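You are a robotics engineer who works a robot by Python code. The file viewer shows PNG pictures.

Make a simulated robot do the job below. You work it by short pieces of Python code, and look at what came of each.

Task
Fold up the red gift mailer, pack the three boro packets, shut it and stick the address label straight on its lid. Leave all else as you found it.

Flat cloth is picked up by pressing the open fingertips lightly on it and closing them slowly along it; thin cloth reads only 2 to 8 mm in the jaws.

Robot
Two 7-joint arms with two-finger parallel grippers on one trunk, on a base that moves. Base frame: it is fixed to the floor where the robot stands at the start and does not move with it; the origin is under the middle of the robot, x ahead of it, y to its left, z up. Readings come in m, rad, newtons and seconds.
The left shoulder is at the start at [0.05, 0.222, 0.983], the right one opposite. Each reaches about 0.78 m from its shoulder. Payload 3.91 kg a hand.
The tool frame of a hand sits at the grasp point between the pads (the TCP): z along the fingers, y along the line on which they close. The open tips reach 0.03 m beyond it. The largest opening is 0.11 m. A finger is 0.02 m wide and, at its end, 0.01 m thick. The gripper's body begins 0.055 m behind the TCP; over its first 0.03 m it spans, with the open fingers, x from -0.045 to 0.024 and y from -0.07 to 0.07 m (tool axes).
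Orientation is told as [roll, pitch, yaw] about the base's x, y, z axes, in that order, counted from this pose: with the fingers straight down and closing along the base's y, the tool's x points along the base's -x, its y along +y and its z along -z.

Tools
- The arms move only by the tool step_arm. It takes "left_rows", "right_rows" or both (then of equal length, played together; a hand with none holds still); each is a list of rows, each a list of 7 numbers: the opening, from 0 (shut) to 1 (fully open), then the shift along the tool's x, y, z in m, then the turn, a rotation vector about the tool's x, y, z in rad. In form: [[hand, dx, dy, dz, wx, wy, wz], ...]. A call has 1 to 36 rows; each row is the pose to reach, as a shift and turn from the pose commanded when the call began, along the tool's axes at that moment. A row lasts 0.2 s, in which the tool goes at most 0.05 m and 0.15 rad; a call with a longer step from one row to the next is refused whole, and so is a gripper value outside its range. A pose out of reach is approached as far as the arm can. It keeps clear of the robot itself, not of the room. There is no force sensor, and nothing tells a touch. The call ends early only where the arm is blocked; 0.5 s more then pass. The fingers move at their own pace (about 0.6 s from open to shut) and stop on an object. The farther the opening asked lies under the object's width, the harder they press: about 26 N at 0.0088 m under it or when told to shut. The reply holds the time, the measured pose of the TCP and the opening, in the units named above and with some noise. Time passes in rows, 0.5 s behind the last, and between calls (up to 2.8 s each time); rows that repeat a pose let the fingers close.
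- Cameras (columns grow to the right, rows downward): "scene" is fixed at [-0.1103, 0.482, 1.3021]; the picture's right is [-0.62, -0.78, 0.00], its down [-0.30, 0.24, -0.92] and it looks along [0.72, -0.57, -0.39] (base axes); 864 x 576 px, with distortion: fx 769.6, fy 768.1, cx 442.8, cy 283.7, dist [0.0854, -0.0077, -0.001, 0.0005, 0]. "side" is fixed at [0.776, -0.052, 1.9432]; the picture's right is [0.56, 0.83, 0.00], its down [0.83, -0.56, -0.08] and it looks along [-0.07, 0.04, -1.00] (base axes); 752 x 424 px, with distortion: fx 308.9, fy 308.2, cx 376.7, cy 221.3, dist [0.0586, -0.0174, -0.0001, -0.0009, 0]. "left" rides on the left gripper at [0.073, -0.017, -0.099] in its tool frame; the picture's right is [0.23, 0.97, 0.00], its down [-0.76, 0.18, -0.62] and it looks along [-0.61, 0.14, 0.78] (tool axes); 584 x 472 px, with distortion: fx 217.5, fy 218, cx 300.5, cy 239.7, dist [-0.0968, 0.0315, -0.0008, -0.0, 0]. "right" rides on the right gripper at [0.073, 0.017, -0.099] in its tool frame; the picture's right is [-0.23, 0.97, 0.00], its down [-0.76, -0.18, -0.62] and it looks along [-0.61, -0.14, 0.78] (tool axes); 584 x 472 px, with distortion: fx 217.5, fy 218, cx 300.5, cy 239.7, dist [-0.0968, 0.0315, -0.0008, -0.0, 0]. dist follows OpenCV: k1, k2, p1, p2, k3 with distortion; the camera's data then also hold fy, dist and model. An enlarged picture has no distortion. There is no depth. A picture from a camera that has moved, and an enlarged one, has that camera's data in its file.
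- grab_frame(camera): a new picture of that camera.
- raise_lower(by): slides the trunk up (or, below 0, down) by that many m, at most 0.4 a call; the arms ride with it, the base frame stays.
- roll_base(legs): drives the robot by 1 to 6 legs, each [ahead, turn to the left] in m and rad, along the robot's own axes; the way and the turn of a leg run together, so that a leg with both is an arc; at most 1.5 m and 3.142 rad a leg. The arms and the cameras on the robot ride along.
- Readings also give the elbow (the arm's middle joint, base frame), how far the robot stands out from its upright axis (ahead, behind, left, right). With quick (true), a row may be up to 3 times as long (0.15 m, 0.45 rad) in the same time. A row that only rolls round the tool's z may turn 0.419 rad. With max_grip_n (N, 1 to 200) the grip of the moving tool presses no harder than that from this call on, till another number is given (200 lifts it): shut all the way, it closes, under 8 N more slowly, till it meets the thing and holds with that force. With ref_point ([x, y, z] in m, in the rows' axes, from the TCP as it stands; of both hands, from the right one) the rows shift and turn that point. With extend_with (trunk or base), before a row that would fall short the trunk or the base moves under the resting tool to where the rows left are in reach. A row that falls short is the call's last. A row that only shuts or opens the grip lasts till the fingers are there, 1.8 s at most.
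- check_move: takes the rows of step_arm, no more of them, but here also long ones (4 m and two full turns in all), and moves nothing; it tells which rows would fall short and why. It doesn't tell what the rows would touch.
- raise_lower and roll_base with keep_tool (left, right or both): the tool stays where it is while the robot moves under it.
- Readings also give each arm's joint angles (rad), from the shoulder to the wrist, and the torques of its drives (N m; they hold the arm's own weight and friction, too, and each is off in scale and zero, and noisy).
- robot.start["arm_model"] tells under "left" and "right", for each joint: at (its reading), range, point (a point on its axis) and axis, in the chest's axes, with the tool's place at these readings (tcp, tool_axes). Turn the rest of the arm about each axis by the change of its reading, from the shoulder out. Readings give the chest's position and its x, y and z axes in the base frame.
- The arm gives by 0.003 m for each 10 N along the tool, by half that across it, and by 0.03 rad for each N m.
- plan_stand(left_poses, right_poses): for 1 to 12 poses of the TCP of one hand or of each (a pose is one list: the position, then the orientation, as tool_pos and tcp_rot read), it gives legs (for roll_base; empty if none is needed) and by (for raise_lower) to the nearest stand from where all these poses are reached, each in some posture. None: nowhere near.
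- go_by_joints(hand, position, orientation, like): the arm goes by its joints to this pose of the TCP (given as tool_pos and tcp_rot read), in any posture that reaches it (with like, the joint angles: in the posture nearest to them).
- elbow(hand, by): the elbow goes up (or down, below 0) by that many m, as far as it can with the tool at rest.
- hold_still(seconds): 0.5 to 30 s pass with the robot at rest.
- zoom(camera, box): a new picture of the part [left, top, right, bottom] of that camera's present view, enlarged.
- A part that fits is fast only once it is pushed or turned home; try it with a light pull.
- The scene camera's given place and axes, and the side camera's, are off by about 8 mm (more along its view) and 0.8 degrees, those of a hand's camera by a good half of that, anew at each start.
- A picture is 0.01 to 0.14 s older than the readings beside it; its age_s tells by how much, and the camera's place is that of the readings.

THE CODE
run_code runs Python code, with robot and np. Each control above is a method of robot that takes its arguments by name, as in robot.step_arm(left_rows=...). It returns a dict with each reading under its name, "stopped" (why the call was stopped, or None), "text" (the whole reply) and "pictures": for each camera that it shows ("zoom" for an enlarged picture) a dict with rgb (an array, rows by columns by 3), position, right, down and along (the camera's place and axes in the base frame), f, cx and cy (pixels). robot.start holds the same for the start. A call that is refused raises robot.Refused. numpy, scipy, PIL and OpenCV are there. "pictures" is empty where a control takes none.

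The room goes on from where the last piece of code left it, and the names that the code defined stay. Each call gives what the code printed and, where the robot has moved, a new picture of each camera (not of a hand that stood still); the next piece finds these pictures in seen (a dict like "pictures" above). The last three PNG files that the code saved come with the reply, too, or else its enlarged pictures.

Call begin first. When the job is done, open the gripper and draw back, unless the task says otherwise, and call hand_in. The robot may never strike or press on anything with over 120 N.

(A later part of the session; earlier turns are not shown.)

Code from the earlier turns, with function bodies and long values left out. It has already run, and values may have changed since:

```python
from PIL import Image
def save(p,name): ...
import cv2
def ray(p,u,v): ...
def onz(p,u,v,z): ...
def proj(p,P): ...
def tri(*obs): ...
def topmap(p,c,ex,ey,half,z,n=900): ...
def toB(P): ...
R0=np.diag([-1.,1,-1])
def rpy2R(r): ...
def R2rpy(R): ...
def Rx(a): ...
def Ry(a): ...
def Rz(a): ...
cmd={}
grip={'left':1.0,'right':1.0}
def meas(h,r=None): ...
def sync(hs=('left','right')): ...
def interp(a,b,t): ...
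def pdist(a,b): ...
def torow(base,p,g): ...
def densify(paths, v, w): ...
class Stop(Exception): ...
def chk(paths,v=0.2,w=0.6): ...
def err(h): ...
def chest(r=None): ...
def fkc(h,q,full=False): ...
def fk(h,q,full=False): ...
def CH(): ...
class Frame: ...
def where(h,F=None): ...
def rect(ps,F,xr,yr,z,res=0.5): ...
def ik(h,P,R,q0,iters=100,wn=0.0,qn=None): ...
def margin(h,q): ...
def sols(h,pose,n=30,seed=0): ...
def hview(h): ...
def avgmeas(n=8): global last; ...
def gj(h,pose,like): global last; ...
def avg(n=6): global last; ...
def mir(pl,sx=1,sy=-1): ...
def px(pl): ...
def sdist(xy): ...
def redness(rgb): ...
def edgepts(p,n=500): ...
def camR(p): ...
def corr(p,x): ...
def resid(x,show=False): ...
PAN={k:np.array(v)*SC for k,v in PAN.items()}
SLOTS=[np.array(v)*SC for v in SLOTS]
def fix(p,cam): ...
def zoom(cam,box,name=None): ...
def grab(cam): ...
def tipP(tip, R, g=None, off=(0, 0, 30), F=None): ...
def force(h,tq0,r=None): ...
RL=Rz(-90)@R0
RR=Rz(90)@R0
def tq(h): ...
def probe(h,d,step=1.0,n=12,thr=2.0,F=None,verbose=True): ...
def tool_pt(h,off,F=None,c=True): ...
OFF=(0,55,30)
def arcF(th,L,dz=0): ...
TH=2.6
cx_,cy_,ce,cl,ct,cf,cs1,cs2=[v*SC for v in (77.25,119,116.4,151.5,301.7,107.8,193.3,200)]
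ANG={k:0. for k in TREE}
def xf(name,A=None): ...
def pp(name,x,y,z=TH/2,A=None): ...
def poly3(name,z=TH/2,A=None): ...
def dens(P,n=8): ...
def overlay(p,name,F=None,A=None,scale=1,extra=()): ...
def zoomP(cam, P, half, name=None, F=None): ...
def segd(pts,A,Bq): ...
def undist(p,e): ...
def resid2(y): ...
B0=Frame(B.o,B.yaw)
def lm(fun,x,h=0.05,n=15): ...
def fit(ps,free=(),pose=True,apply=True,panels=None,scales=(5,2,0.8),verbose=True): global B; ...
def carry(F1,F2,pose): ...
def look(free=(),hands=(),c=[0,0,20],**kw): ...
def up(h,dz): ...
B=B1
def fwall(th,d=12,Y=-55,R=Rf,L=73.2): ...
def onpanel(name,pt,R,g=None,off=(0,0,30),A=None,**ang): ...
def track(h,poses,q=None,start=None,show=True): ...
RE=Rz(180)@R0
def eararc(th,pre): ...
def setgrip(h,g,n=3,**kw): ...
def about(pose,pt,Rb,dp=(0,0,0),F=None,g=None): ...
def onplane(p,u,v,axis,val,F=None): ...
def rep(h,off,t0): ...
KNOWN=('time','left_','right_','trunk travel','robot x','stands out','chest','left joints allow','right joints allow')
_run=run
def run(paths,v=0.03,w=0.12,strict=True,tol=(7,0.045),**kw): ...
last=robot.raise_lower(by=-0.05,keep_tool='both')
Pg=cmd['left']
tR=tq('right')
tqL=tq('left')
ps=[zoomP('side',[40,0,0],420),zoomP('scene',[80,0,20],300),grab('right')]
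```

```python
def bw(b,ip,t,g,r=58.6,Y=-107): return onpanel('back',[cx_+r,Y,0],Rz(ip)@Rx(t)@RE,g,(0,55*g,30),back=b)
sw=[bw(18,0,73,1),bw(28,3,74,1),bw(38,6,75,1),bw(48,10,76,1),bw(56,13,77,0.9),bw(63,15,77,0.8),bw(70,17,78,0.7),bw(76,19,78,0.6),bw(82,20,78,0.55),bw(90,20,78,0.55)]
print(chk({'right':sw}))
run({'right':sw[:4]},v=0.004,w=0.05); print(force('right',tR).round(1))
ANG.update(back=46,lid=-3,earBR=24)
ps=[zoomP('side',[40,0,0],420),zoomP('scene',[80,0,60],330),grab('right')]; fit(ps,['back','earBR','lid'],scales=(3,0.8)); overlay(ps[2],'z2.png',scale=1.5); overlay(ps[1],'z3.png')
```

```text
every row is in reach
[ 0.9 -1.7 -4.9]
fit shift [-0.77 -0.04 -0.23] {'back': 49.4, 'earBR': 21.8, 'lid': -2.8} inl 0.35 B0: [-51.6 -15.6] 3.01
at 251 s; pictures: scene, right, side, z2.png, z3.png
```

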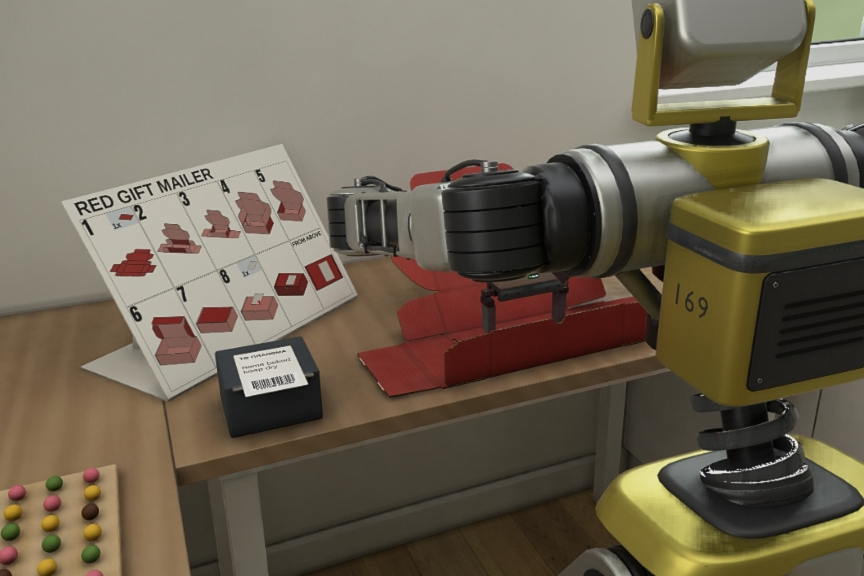

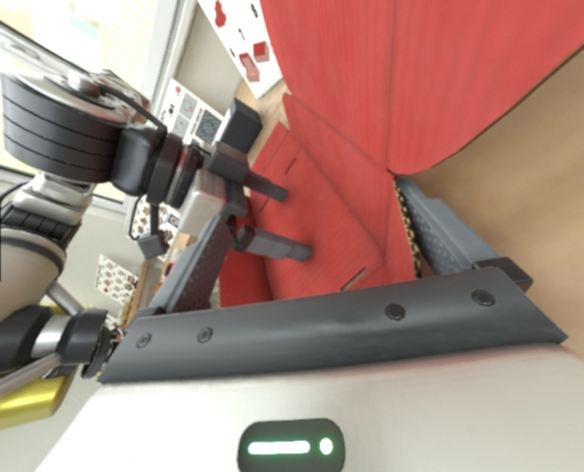

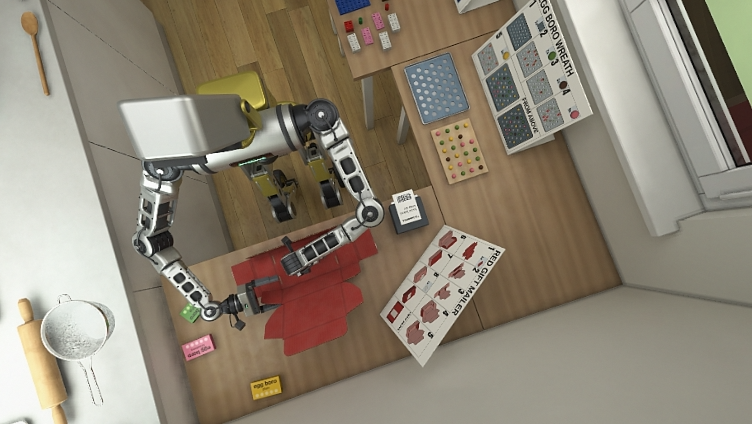

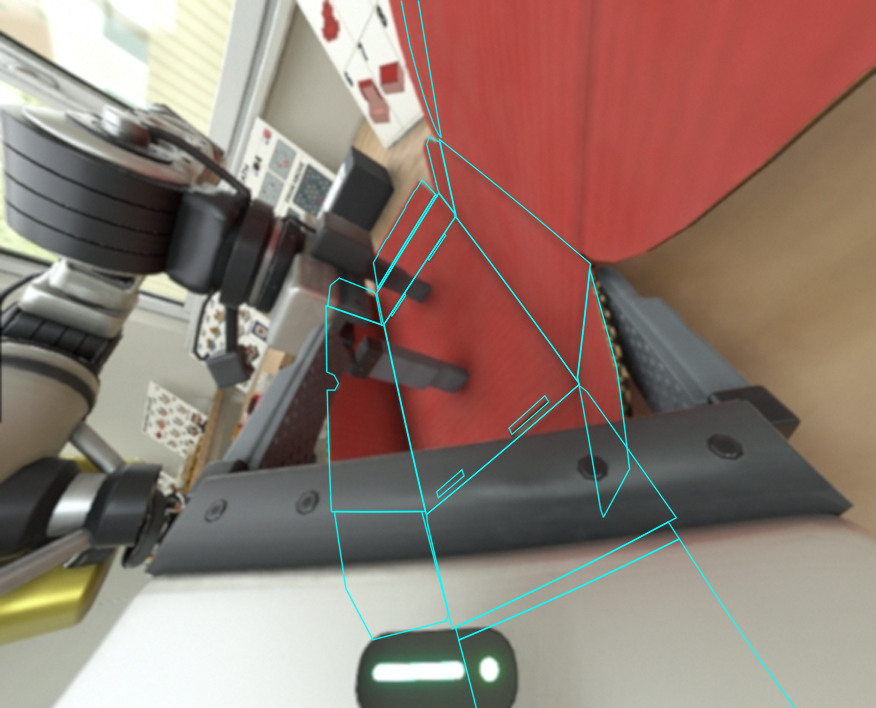

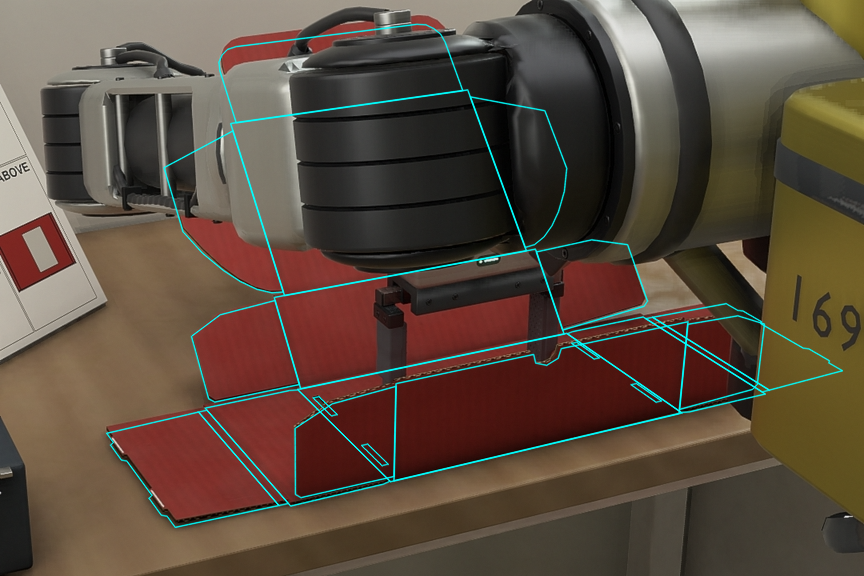

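```python
run({'right':sw[4:]},v=0.004,w=0.05); print(force('right',tR).round(1))
ANG.update(back=88,lid=0,earBR=22)
ps=[zoomP('side',[40,0,0],420),zoomP('scene',[80,0,60],330),grab('right'),grab('left')]; fit(ps,['back','earBR','lid'],scales=(3,0.8)); overlay(ps[2],'z2.png',scale=1.5); overlay(ps[0],'z3.png')
```

```text
[ 0.6 -0.9  0.2]
fit shift [ 2.49  0.14 -0.09] {'back': 93.4, 'earBR': 21.7, 'lid': -7.3} inl 0.35 B0: [-49.1 -15.3] 2.91
at 255 s; pictures: scene, right, side, z2.png, z3.png
```

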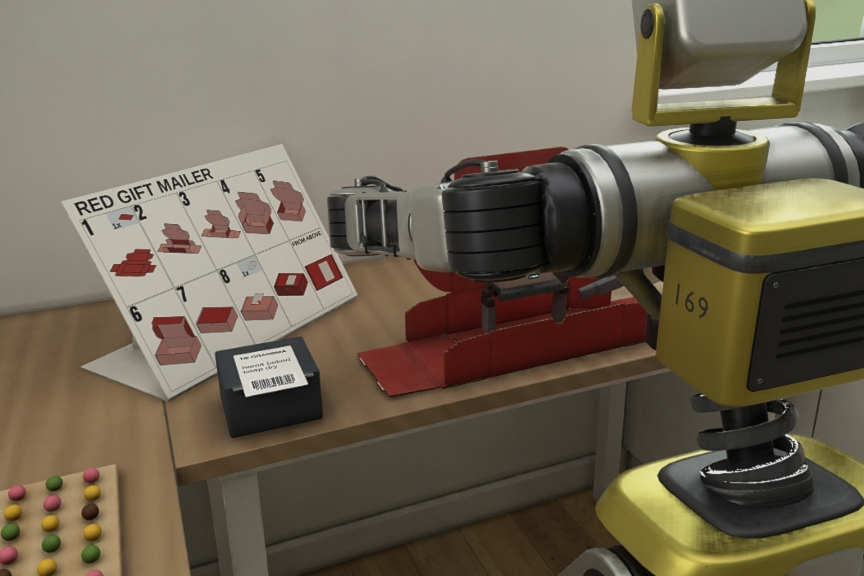

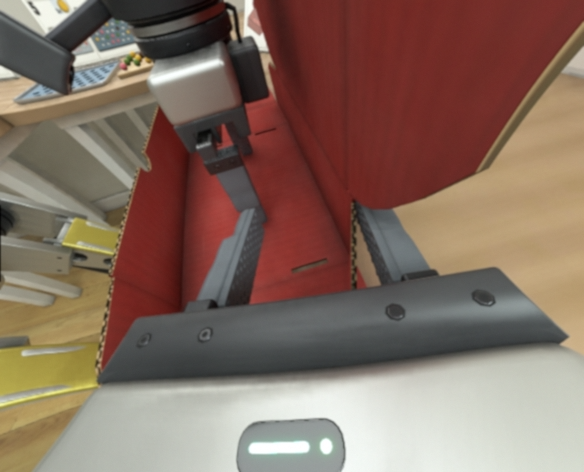

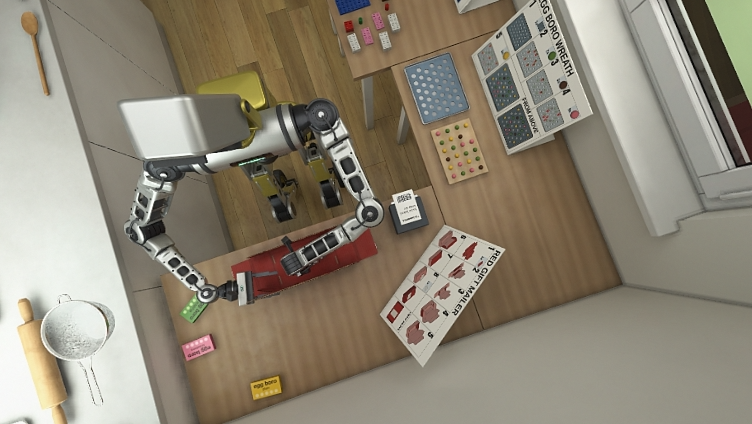

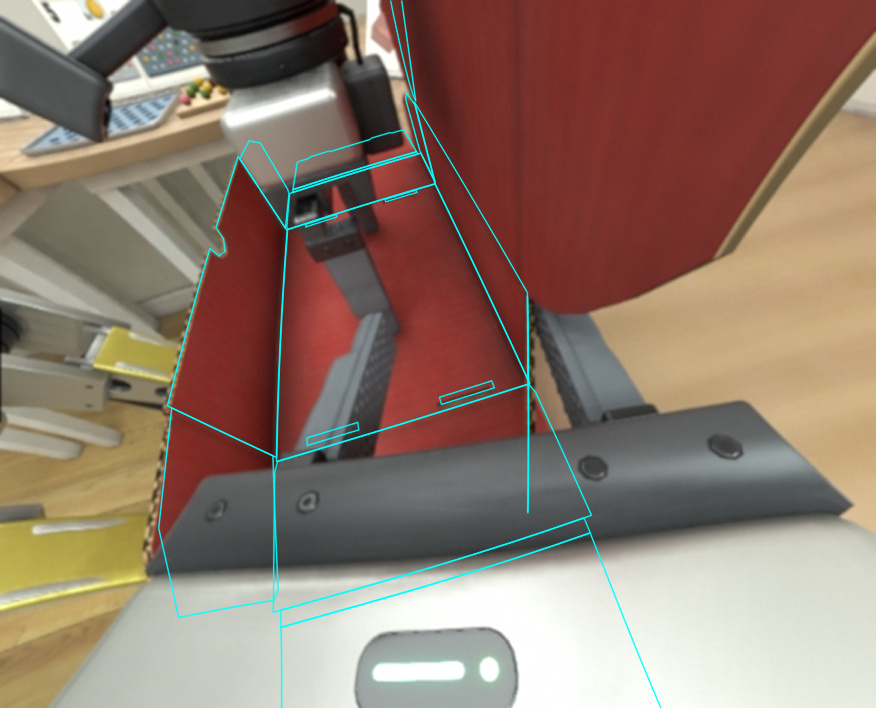

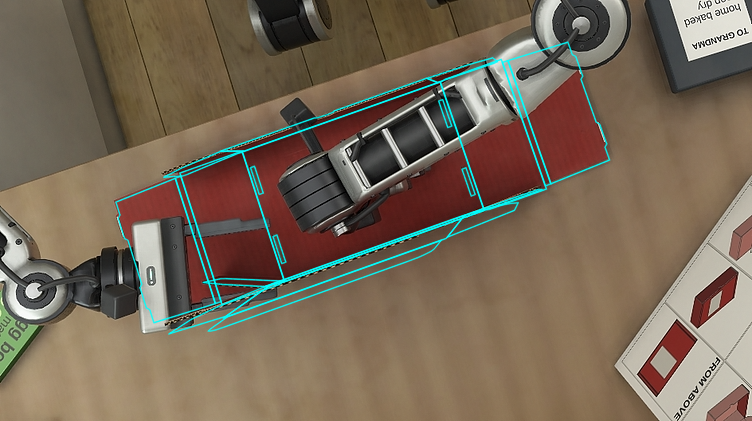

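```python
B=Frame(B0.P([-50.5,-15.5,0]),B0.yaw+3.0); ANG.update(back=90,lid=0)
def earpinch(s,b,g,ip=55,r=36,Y=160,back=0):
    R=Ry(90)@Rx(-s*(90-ip))@(RL if s>0 else RR)
    return onpanel('back',np.array([cx_+r,s*Y,TH/2])-R[:,2]*back,R,g,back=b)
for h,s in (('left',1),('right',-1)):
    S=sols(h,earpinch(s,90,0.3)); print(h,[q.round(2) for q in S[:4]])
steps=[]
for g,t in ((0.47,80),(0.39,82),(0.31,84),(0.24,86),(0.17,88),(0.11,90),(0.06,90)):
    steps+= [bw(90,20,t,g)]*2
run({'right':steps},v=0.005,w=0.05)
run({'right':[onpanel('back',[cx_+58.6,-107,TH/2],Rz(20)@Rx(90)@RE,0.0,back=90)]*3}); print(last['right_width'],last['right_joint angles'])
p=zoom('right',[200,100,420,278],'z1.png')
```

```text
left [array([ 0.85,  0.77, -0.89,  1.55, -1.57,  1.32,  2.16]), array([ 0.84,  0.77, -0.88,  1.55, -1.58,  1.33,  2.16]), array([ 0.69,  0.64, -0.6 ,  1.55,  1.39, -1.5 , -1.  ]), array([ 0.66,  0.6 , -0.53,  1.55,  1.35, -1.55, -1.01])]
right [array([ 0.89,  0.72, -0.87,  1.39, -1.53,  1.42,  1.97]), array([ 0.88,  0.71, -0.83,  1.39, -1.55,  1.44,  1.97]), array([ 0.82,  0.67, -0.73,  1.39,  1.52, -1.5 , -1.17]), array([ 1.64,  0.77, -2.1 ,  1.39, -0.74,  0.91,  1.71])]
0.0025 [0.773, 0.679, -0.85, 1.196, -0.934, 1.286, -1.566]
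at 259 s; pictures: scene, right, side, z1.png
```

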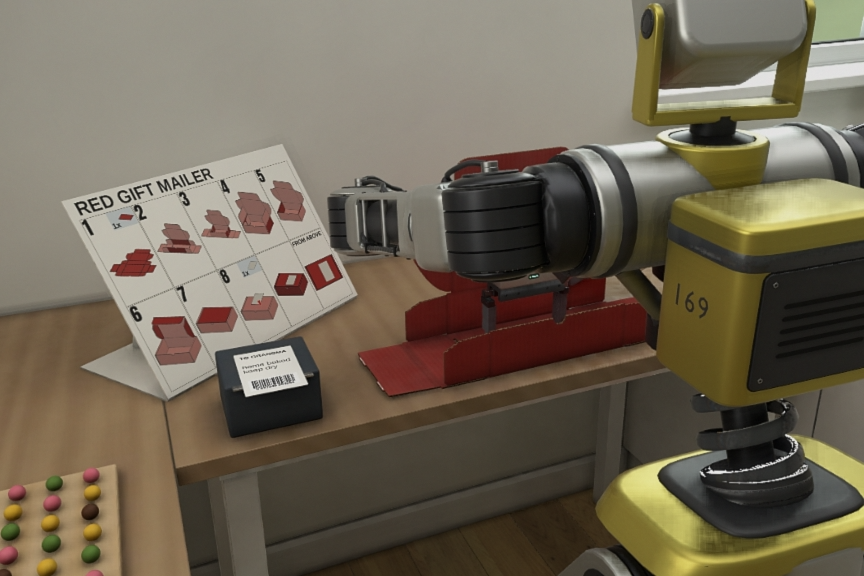

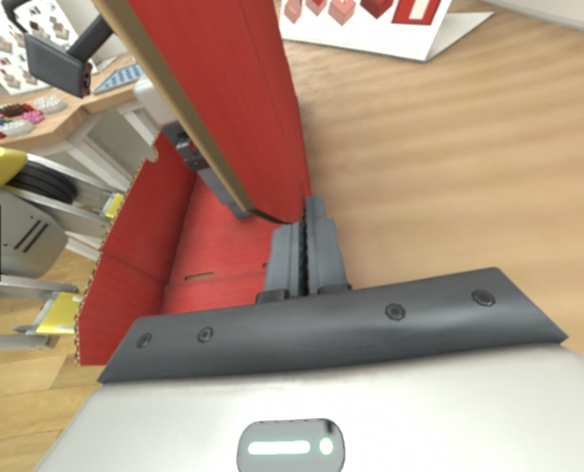

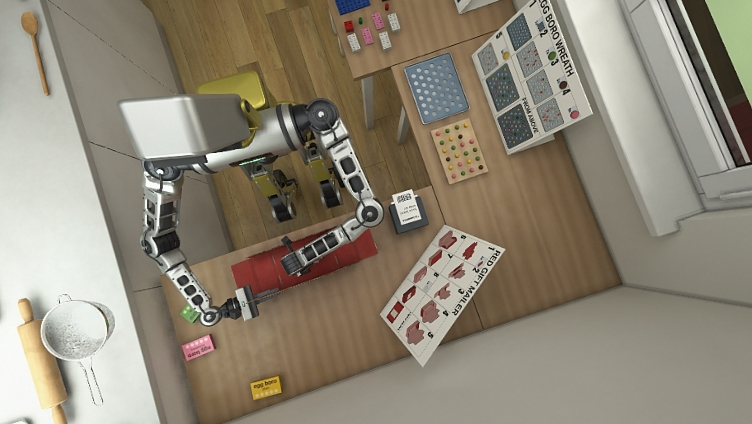

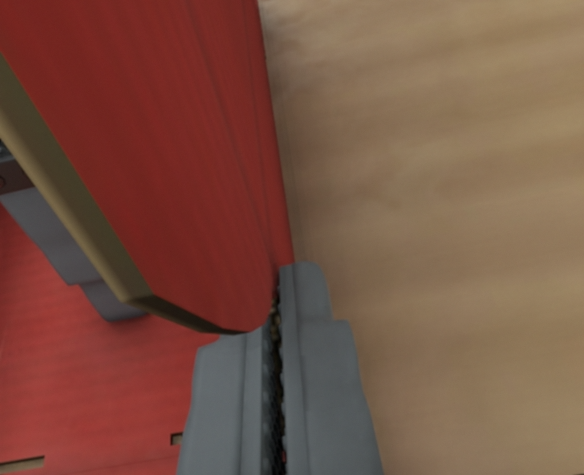

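```python
path={'left':[tipP([0,15,25],R0,0.6),tipP([-5,60,90],R0,0.5),tipP([-5,250,100],R0,0.4),tipP([0,240,100],Rx(-20)@Rz(-50)@R0,0.4),tipP([20,225,105],Rx(-35)@RL,0.4),earpinch(1,90,0.4,back=80)]}
print(chk(path)); run({'left':path['left'][:1]},v=0.005); run({'left':path['left'][1:]},v=0.02)
ps=[zoomP('side',[40,0,0],420),zoomP('scene',[80,0,60],330),grab('left')]; fit(ps,['back','lid','front','earBL'],scales=(3,0.8)); overlay(ps[2],'z2.png',scale=1.5); overlay(ps[1],'z3.png')
```

```text
every row is in reach
fit shift [-1.69 -0.15 -0.14] {'back': 90.4, 'lid': -0.8, 'front': 91.0, 'earBL': 1.0} inl 0.5 B0: [-52.2 -15.7] 2.86
at 267 s; pictures: scene, left, side, z2.png, z3.png
```

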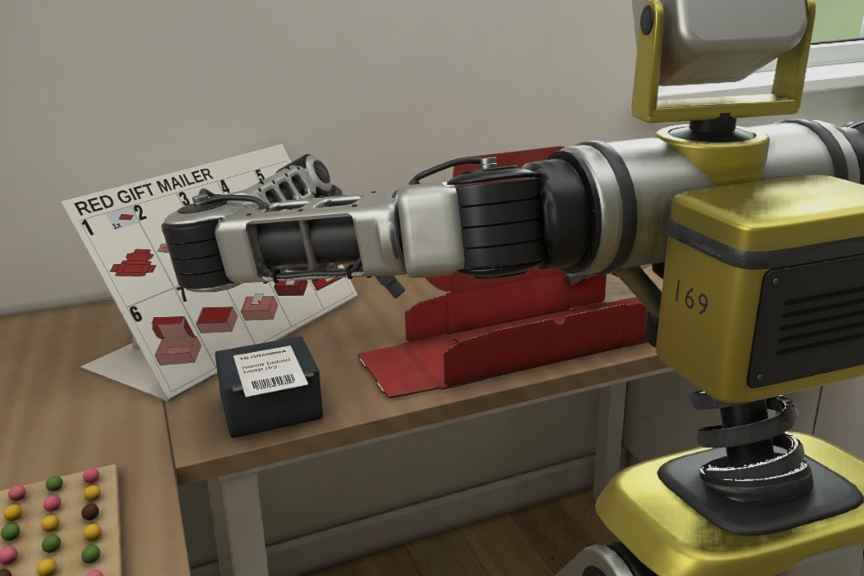

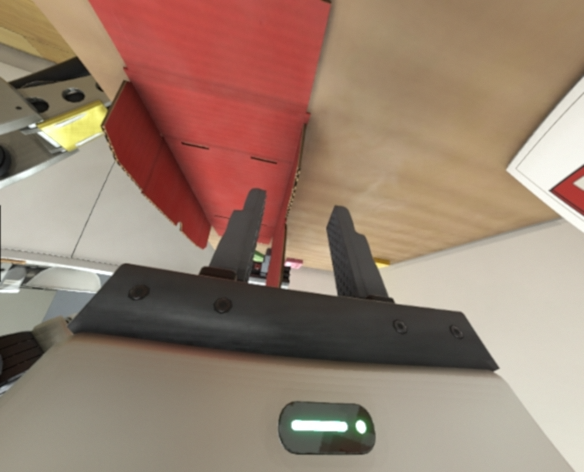

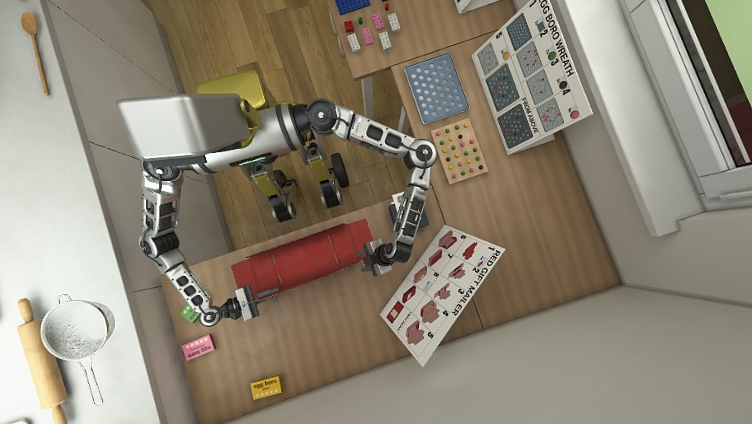

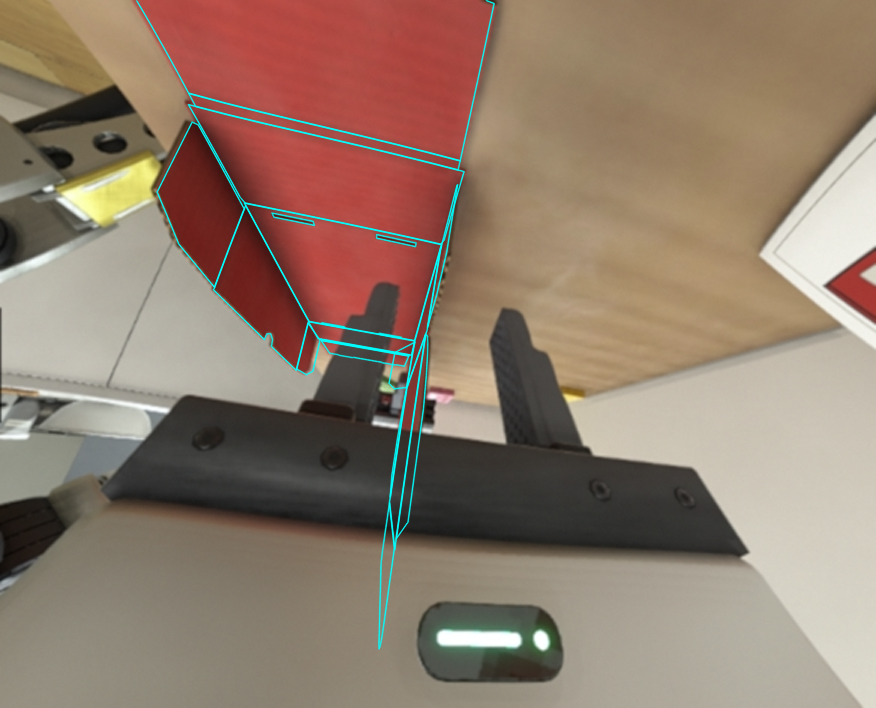

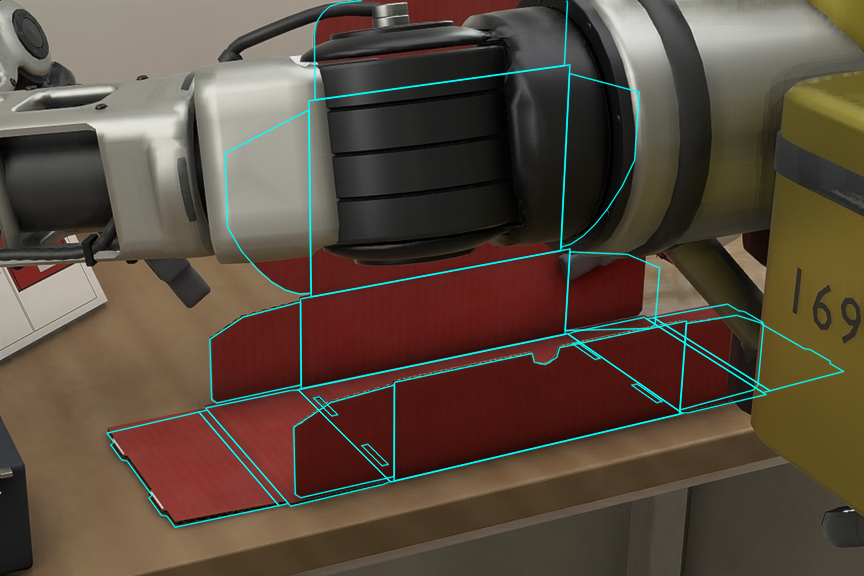

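```python
run({'left':[earpinch(1,90,0.4)]},v=0.012); setgrip('left',0.0); print(last['left_width'])
setgrip('right',0.6)
p0,Rr=cmd['right']; p1=p0-Rr[:,2]*0.115+[0,0,0.02]
T=earpinch(-1,90,0.75,back=85)
path={'right':[(p1,Rr,0.75),(p1+[0,0,0.01],Rr@Rz(60)),(p1+[0,0,0.02],Rr@Rz(120)),T]}
print(B.inv(p1),B.inv(T[0]),chk(path)); run(path,v=0.02,w=0.14); print(last['right_joint angles'])
ps=[zoomP('side',[40,0,0],420),zoomP('scene',[80,0,60],330),grab('right')]; fit(ps,['back','lid','earBR'],scales=(3,0.8)); overlay(ps[2],'z2.png',scale=1.5); overlay(ps[0],'z3.png')
```

```text
0.0023
[  78.9086 -242.9128  129.4929] [  76.6104 -225.9613  131.5025] right hand would fall short: row 7 (row 7: joint 6, 7 at its end (1 is at the shoulder); short by 0.004 m and 1.588 rad; another posture of the arm reaches the last pose; with extend_with the robot looks for a place from which the rows are in reach)
[1.415, 0.953, -1.496, 1.412, -1.068, 1.285, 1.876]
fit shift [-0.7  -0.59  0.49] {'back': 89.3, 'lid': 0.8, 'earBR': 20.0} inl 0.5 B0: [-52.9 -16.4] 3.34
at 279 s; pictures: scene, right, left, side, z2.png, z3.png
```

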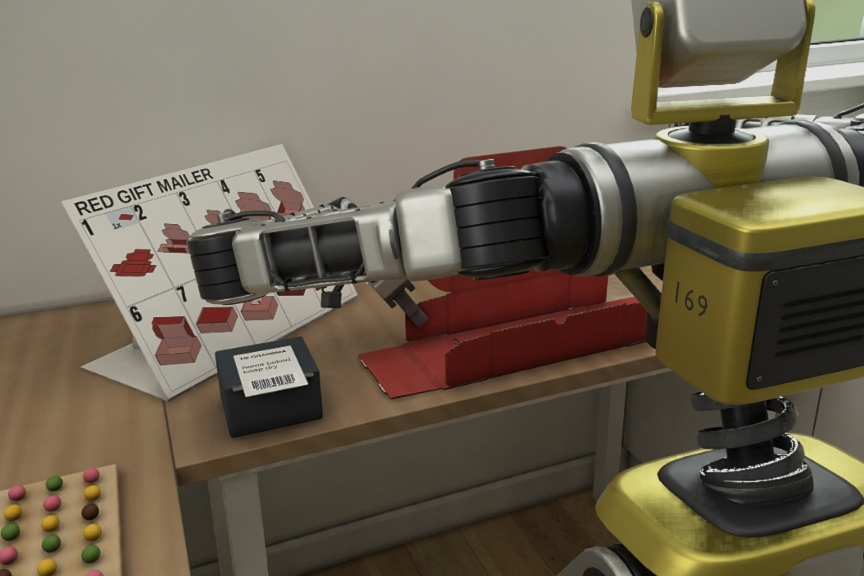

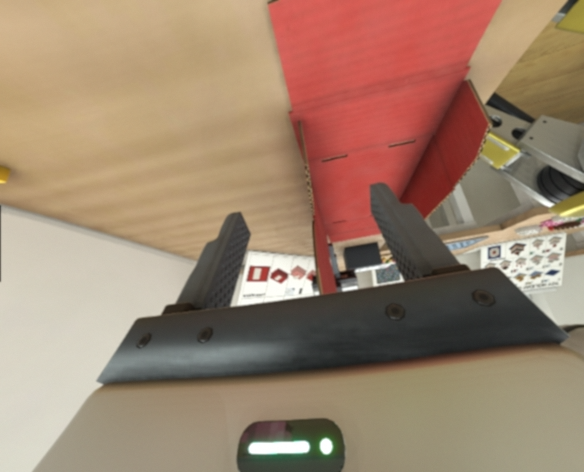

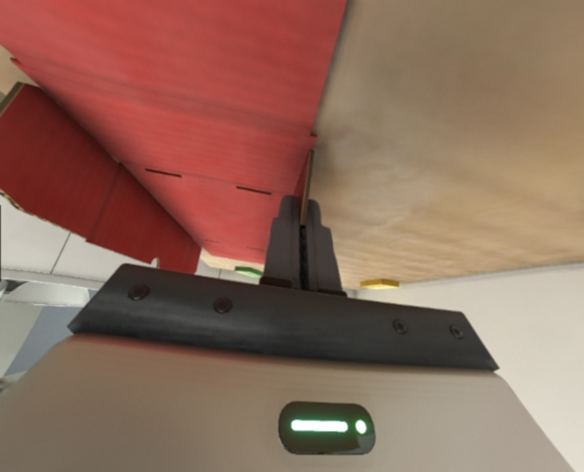

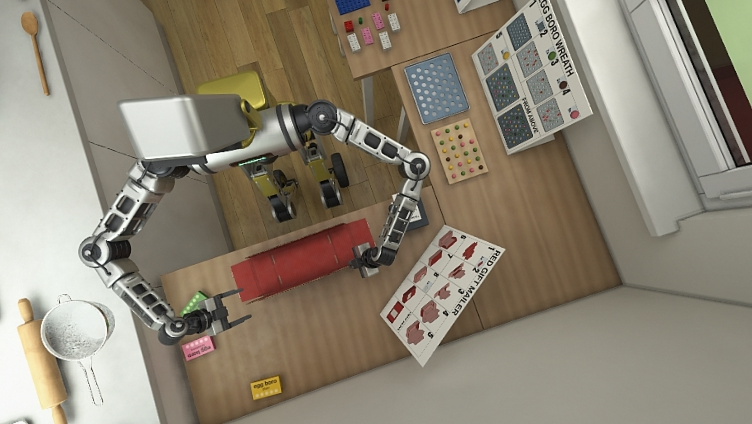

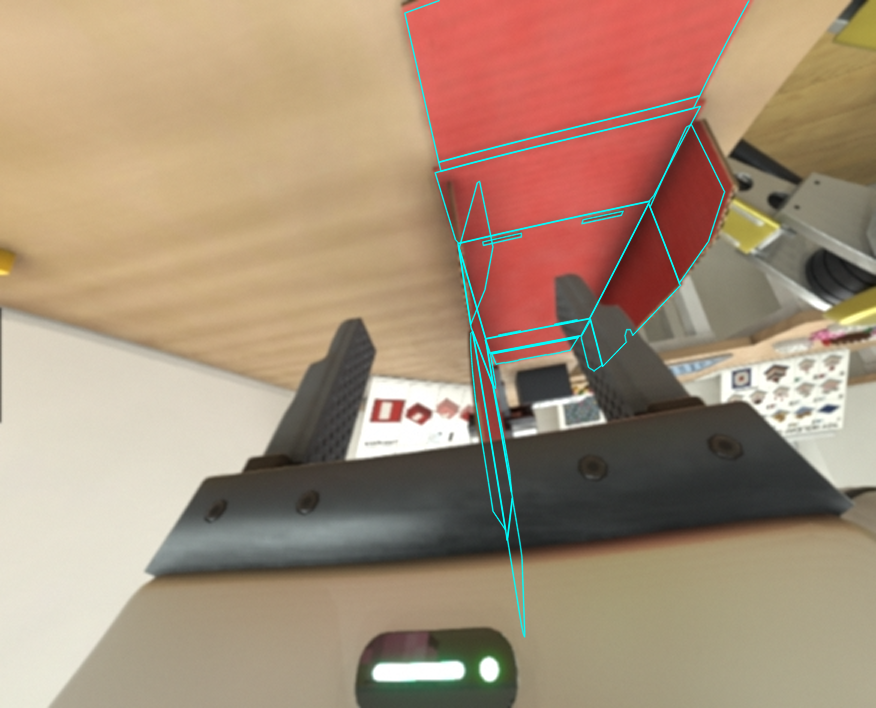

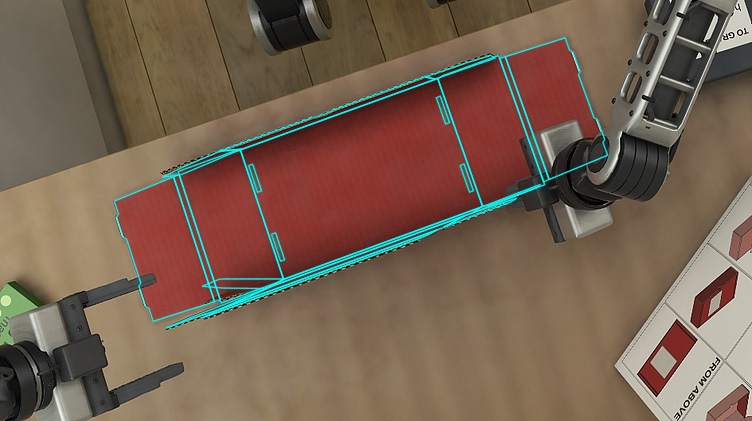

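```python
ANG['earBR']=4
run({'right':[earpinch(-1,90,0.5,back=40),earpinch(-1,90,0.4)]},v=0.012); setgrip('right',0.0); print(last['right_width'])
G={h:cmd[h] for h in cmd}
def both(a): return {h:[about(G[h],[cx_,0,TH/2],Ry(-(x-90))) for x in a] for h in G}
print(chk(both([100,110,120,133])))
run(both([95,100,105,110,115]),v=0.005,w=0.04)
ANG['back']=114; ps=look(['back','lid'],c=[0,0,60])
```

```text
0.0023
every row is in reach
fit shift [-1.22  0.06 -0.89] {'back': 112.4, 'lid': 3.4} inl 0.41 B0: [-54.1 -16.4] 2.45
at 285 s; pictures: scene, right, left, side, z1.png, z2.png
```

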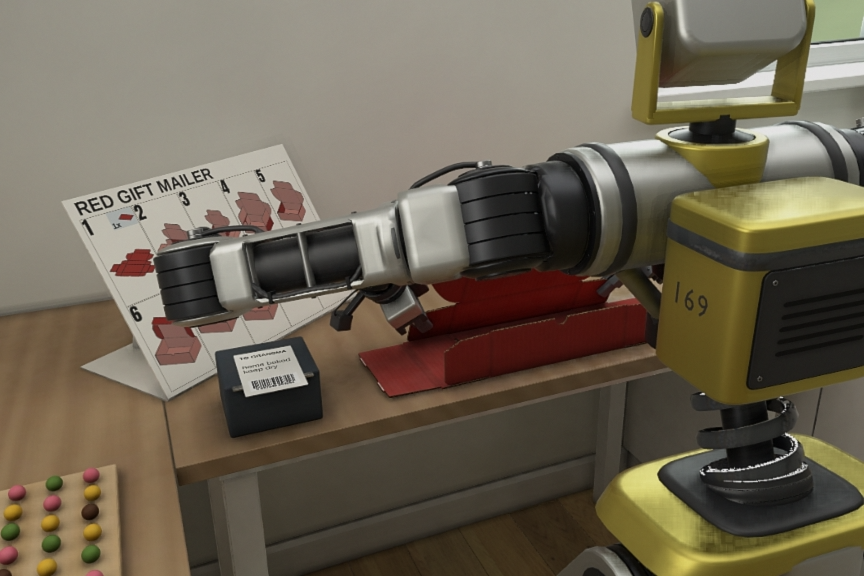

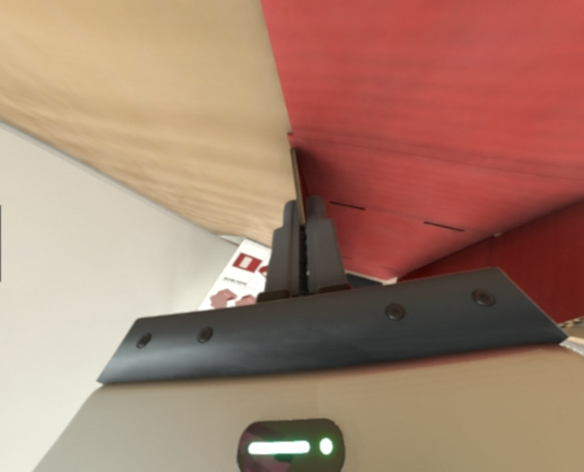

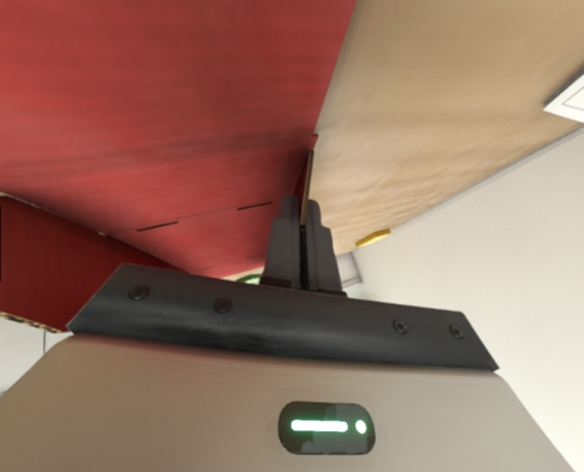

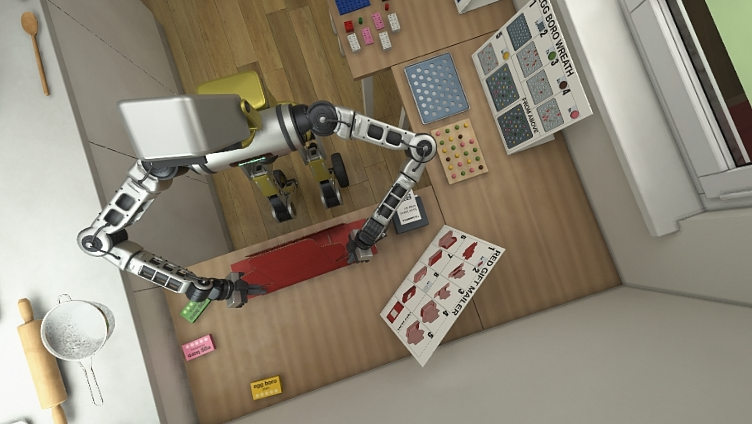

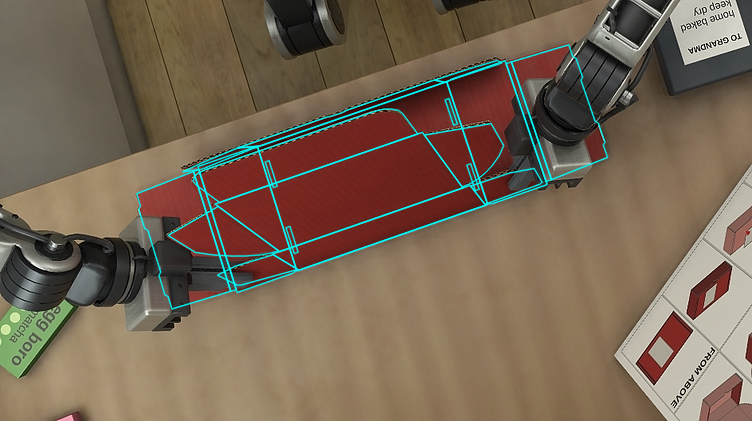

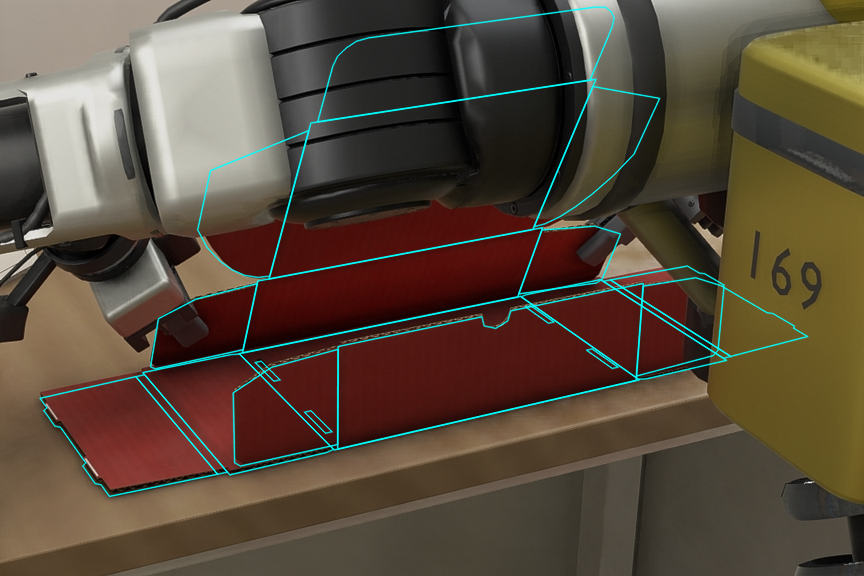

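```python
run(both([120,125,129,133]),v=0.005,w=0.04)
ANG['back']=131; p=zoomP('scene',[0,0,60],330); fit([p,zoomP('side',[0,0,0],420)],['back','lid'],apply=False); save(p,'z3.png')
run(both([125,115,105,97,90]),v=0.006,w=0.05)
run({h:[(cmd[h][0],cmd[h][1],0.4)]*3 for h in cmd})
ANG.update(back=90,lid=0,front=88); ps=look(['back','lid','front'],['left','right'],c=[0,0,60],scales=(3,0.8))
```

```text
fit shift [-0.77 -0.79  0.01] {'back': 131.5, 'lid': 1.8} inl 0.53 B0: [-54.8 -17.2] 2.47
fit shift [0.36 0.87 0.19] {'back': 89.7, 'lid': 0.8, 'front': 89.8} inl 0.44 B0: [-53.8 -15.5] 2.64
at 293 s; pictures: scene, right, left, side, z3.png, z1.png, z2.png
```

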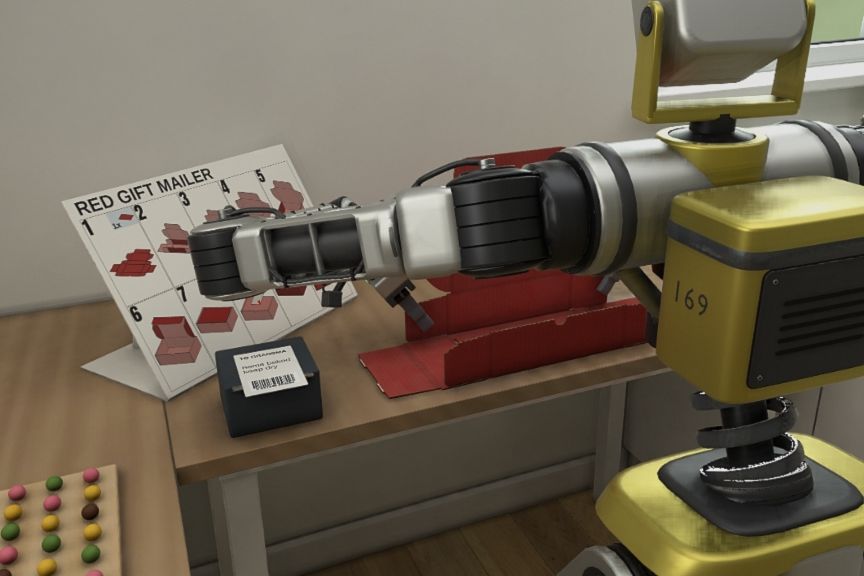

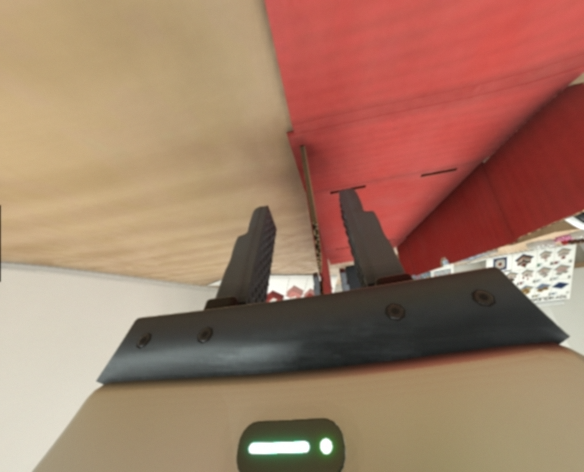

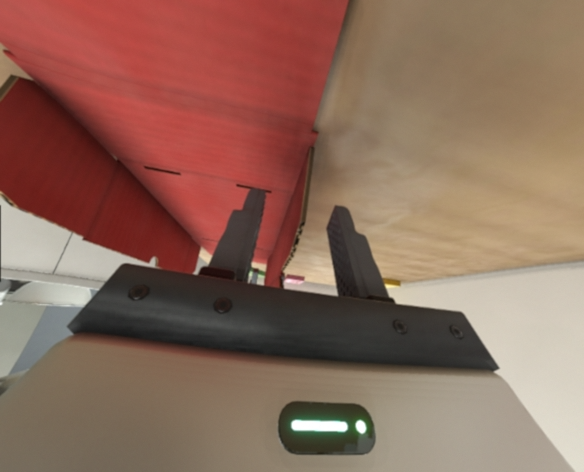

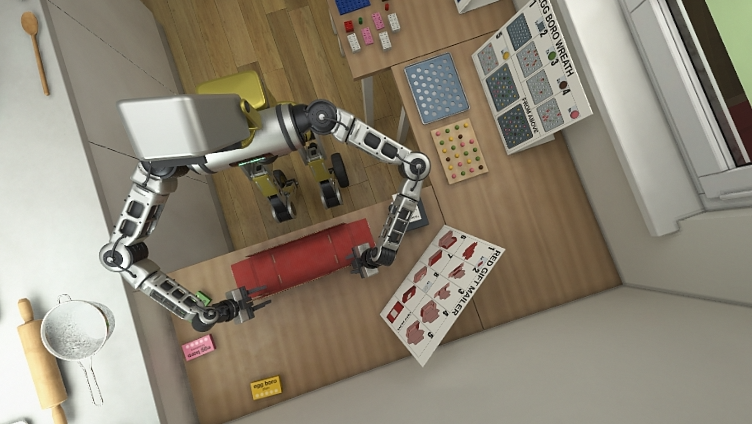

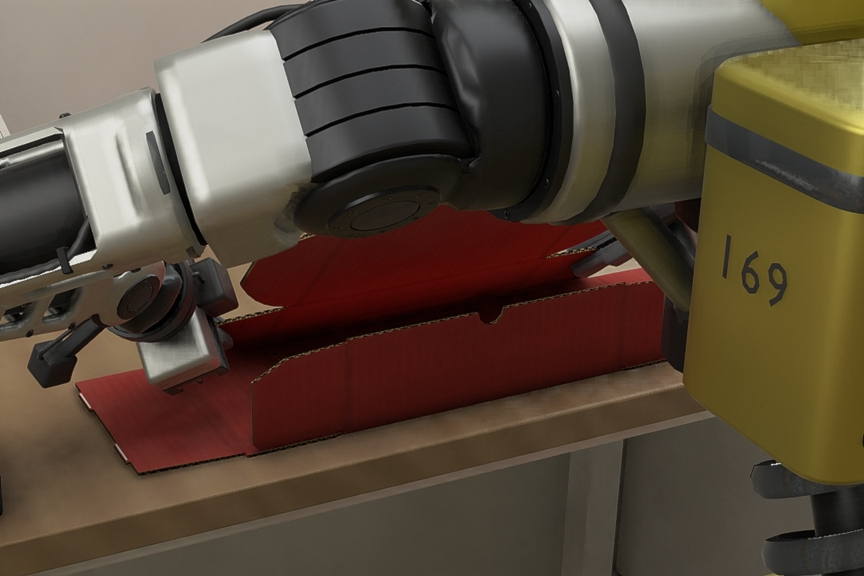

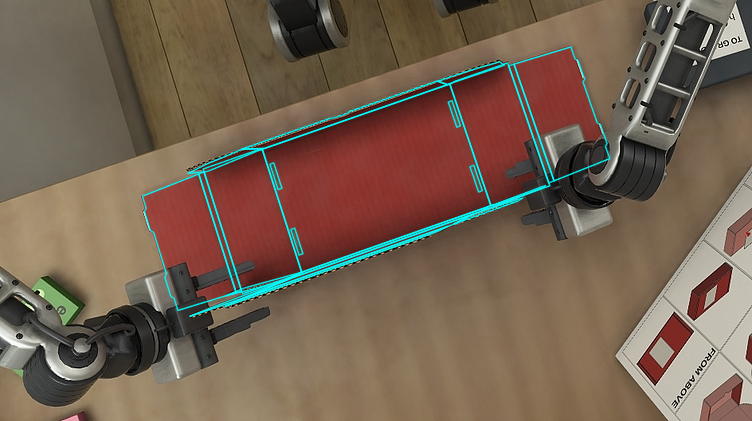

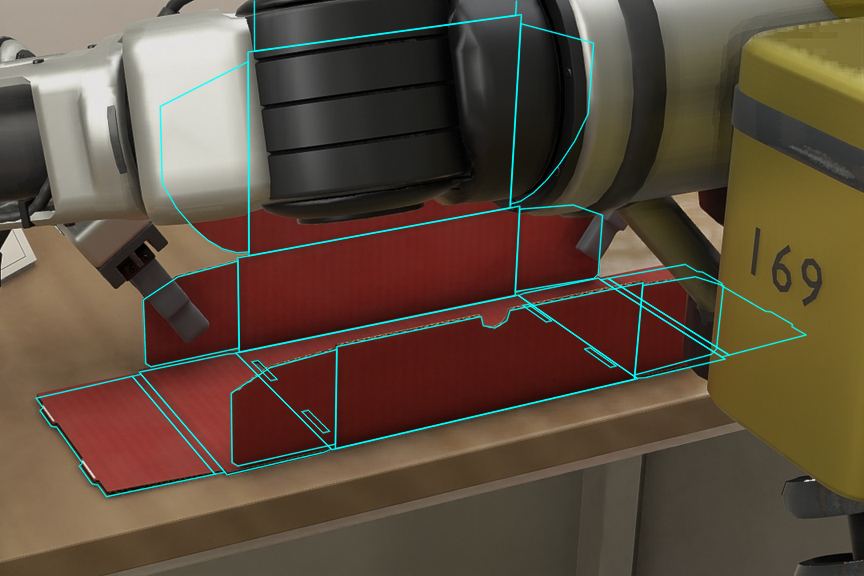

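```python
TH=2.8
def handboxes(h,g):
    w=55*g; s=-1 if h=='left' else 1; bx={}
    for k,n in ((1,'p'),(-1,'m')):
        yy=lambda a,b:sorted((k*a,k*b))
        bx['tip'+n]=([-10,10],yy(w,w+10),[2,30]); bx['fin'+n]=([-10,10],yy(w,w+15),[-43,2]); bx['blk'+n]=([-12,12],yy(w-2,w+17),[-55,-43])
    bx['body']=([-24,24],[-61,61],[-112,-55]); bx['box']=([-46,-24],[-26,26],[-125,-62]); bx['flange']=([-36,36],[-36,36],[-160,-112])
    bx['wrist']=([-45,45],[-45,45],[-230,-160]); bx['cam']=([60,102],[s*19-19,s*19+19],[-130,-88]); bx['camarm']=([36,70],[s*14-10,s*14+10],[-145,-115])
    return bx
def boxpts(b,d=6):
    ax=[np.linspace(a[0],a[1],max(2,int((a[1]-a[0])/d)+2)) for a in b]; G=np.stack(np.meshgrid(*ax,indexing='ij'),-1).reshape(-1,3)
    lo=np.array([a[0] for a in b]);hi=np.array([a[1] for a in b]); return G[((G==lo)|(G==hi)).any(1)]
def handpolys(h,pose,g,F=None):
    F=F or B; out=[]
    for b in handboxes(h,g).values():
        for z in b[2]: out.append(np.array([[b[0][i],b[1][j],z] for i,j in((0,0),(0,1),(1,1),(1,0))],float))
        for y in b[1]: out.append(np.array([[b[0][i],y,b[2][j]] for i,j in((0,0),(0,1),(1,1),(1,0))],float))
    return [F.inv(pose[0]+P@pose[1].T/1000) for P in out]
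from matplotlib.path import Path as MP
```

```text
Traceback (most recent call last):
  File "code50", line 20, in <module>
    from matplotlib.path import Path as MP
ModuleNotFoundError: No module named 'matplotlib'
at 293 s; pictures: none, as the robot has not moved
```

```python
def inpoly(xy,V):
    a=V; b=np.roll(V,-1,0); x=xy[:,0:1]; y=xy[:,1:2]
    c=((a[:,1]>y)!=(b[:,1]>y))&(x<(b[:,0]-a[:,0])*(y-a[:,1])/np.where(b[:,1]==a[:,1],1,b[:,1]-a[:,1])+a[:,0])
    return c.sum(1)%2==1
def pdistpanel(P,name,A=None):
    R,t=xf(name,A); L=(P-t)@R; V=PAN[name]; dz=np.abs(L[:,2]-TH/2)
    d=segd(L[:,:2],V,np.roll(V,-1,0)).min(1); d[inpoly(L[:,:2],V)]=0
    return np.where(d>0,np.hypot(d,np.maximum(dz-TH/2,0)),dz-TH/2)
_hp={}
def handpts(h,pose,g,F=None):
    F=F or B; key=(h,round(g,2))
    if key not in _hp: _hp[key]={k:boxpts(b,4 if k[:3] in('tip','fin') else 7) for k,b in handboxes(h,g).items()}
    return {k:F.inv(pose[0]+P@pose[1].T/1000) for k,P in _hp[key].items()}
from scipy.spatial import cKDTree
def clear(h,pose,g=None,A=None,lim=6,skip=(),other=None,**ang):
    AA=dict(ANG if A is None else A); AA.update(ang); g=(pose[2] if len(pose)>2 and pose[2] is not None else grip[h]) if g is None else g
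    out=[]; HP=handpts(h,pose,g)
    for k,P in HP.items():
        if P[:,2].min()<lim and not k.startswith('tip'): out.append((k,'table',round(P[:,2].min(),1)))
        for n in PAN:
            if n in skip: continue
            Q=poly3(n,TH/2,AA)
            if (P.min(0)>Q.max(0)+lim+2).any() or (P.max(0)<Q.min(0)-lim-2).any(): continue
            d=pdistpanel(P,n,AA).min()
            if d<lim: out.append((k,n,round(float(d),1)))
        P0=B0.inv(B.P(P))
        dd=np.linalg.norm(np.maximum(np.maximum(np.array([-185,340,0])-P0,P0-np.array([-40,475,76])),0),axis=1).min()
        if dd<20: out.append((k,'dispenser',round(float(dd),1)))
        dc=((P0-[226,199,0])@np.array([-0.797,-0.604,0])+P0[:,2]*0.6)/1.166; sc_=(P0-[226,199,0])@np.array([-0.604,0.797,0])
        kk=(sc_>-20)&(P0[:,2]<280)
        if kk.any() and dc[kk].min()<20: out.append((k,'card',round(float(dc[kk].min()),1)))
    if other is not None:
        oh='left' if h=='right' else 'right'; O=np.concatenate(list(handpts(oh,other,other[2] if len(other)>2 and other[2] is not None else grip[oh]).values()))
        d=cKDTree(O).query(np.concatenate(list(HP.values())))[0].min()
        if d<25: out.append(('otherhand',round(float(d),1)))
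    return out
def fit(ps,free=(),pose=True,apply=True,panels=None,scales=(4,1.5,0.7),verbose=True,tie={}):
    global B
    Es=[undist(p,edgepts(p,500)) for p in ps]; free=list(free); names=list(panels or PAN)
    def mk(x):
        F=Frame(B.o+B.R@np.array([x[0],x[1],0])/1000,B.yaw+x[2]) if pose else B
        A=dict(ANG); A.update({k:x[3+i] for i,k in enumerate(free)}); A.update({k:A[v] for k,v in tie.items()}); return F,A
    def rs(x,s):
        F,A=mk(x); out=[]; X={k:xf(k,A) for k in names}
        for p,e in zip(ps,Es):
            o=F.inv(p['position']); polys=[np.c_[q,np.full(4,TH)] for q in SLOTS]
            for k in names:
                R,t=X[k]; z=TH if ((o-t)@R)[2]>TH/2 else 0; polys.append(np.c_[PAN[k],np.full(len(PAN[k]),z)]@R.T+t)
            a=F.P(np.concatenate(polys)); b=F.P(np.concatenate([np.roll(P,-1,0) for P in polys]))
            R=camR(p); ca=(a-p['position'])@R; cb=(b-p['position'])@R; k=(ca[:,2]>0.02)&(cb[:,2]>0.02); ca=ca[k];cb=cb[k]
            r=segd(e,ca[:,:2]/ca[:,2:],cb[:,:2]/cb[:,2:]).min(1)*np.linalg.norm(B.o-p['position'])*1000/s
            out.append(r/np.sqrt(1+r*r))
        return np.r_[np.concatenate(out),(x-x0)*0.003]
    x0=np.r_[0,0,0,[ANG[k] for k in free]].astype(float); x=x0.copy()
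    for s in scales: x=lm(lambda y:rs(y,s),x)
    F,A=mk(x)
    if verbose: print('fit shift',x[:3].round(2),{k:round(float(A[k]),1) for k in free},'inl',(rs(x,1)<0.7).mean().round(2),'B0:',B0.inv(F.o)[:2].round(1),round(F.yaw-B0.yaw,2))
    if apply: B=F; ANG.update(A)
    return F,A
def overlay(p,name,F=None,A=None,scale=1,extra=()):
    F=F or B; im=cv2.resize(p['rgb'],None,fx=scale,fy=scale,interpolation=cv2.INTER_CUBIC) if scale!=1 else p['rgb'].copy()
    im=np.ascontiguousarray(im); o=F.inv(p['position']); polys=[]
    for k in PAN:
        R,t=xf(k,A); polys.append(poly3(k,TH if ((o-t)@R)[2]>TH/2 else 0,A))
    n=len(polys)+4; polys+=[np.c_[s,np.full(4,TH)] for s in SLOTS]+list(extra)
    for i,P in enumerate(polys):
        Pw=F.P(dens(P))
        if ((Pw-p['position'])@p['along']).min()<0.01: continue
        uv=(proj(p,Pw)+0.5)*scale-0.5
        if np.abs(uv).max()<1e4: cv2.polylines(im,[np.round(uv*16).astype(np.int32)],True,(0,255,255) if i<n else (255,255,0),1,cv2.LINE_AA,4)
    Image.fromarray(im).save(name)
run({'left':[earpinch(1,90,0.4,back=90)],'right':[earpinch(-1,90,0.4,back=90)]},v=0.015)
ps=[zoomP('side',[0,0,0],330),zoomP('scene',[0,40,40],260),grab('left'),grab('right')]
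fit(ps,['back','lid','front','earBR','earBL','earFL','earFR'],scales=(2,0.7))
overlay(ps[1],'z1.png')
overlay(zoomP('side',[76,-260,150],160),'z2.png',extra=handpolys('right',meas('right'),0.4))
overlay(zoomP('side',[76,260,150],160),'z3.png',extra=handpolys('left',meas('left'),0.4))
```

```text
fit shift [-0.92  0.26  0.11] {'back': 90.3, 'lid': -0.5, 'front': 91.2, 'earBR': 4.0, 'earBL': -0.1, 'earFL': -1.9, 'earFR': -2.8} inl 0.6 B0: [-54.7 -15.3] 2.75
at 295 s; pictures: scene, right, left, side, z1.png, z2.png, z3.png
```

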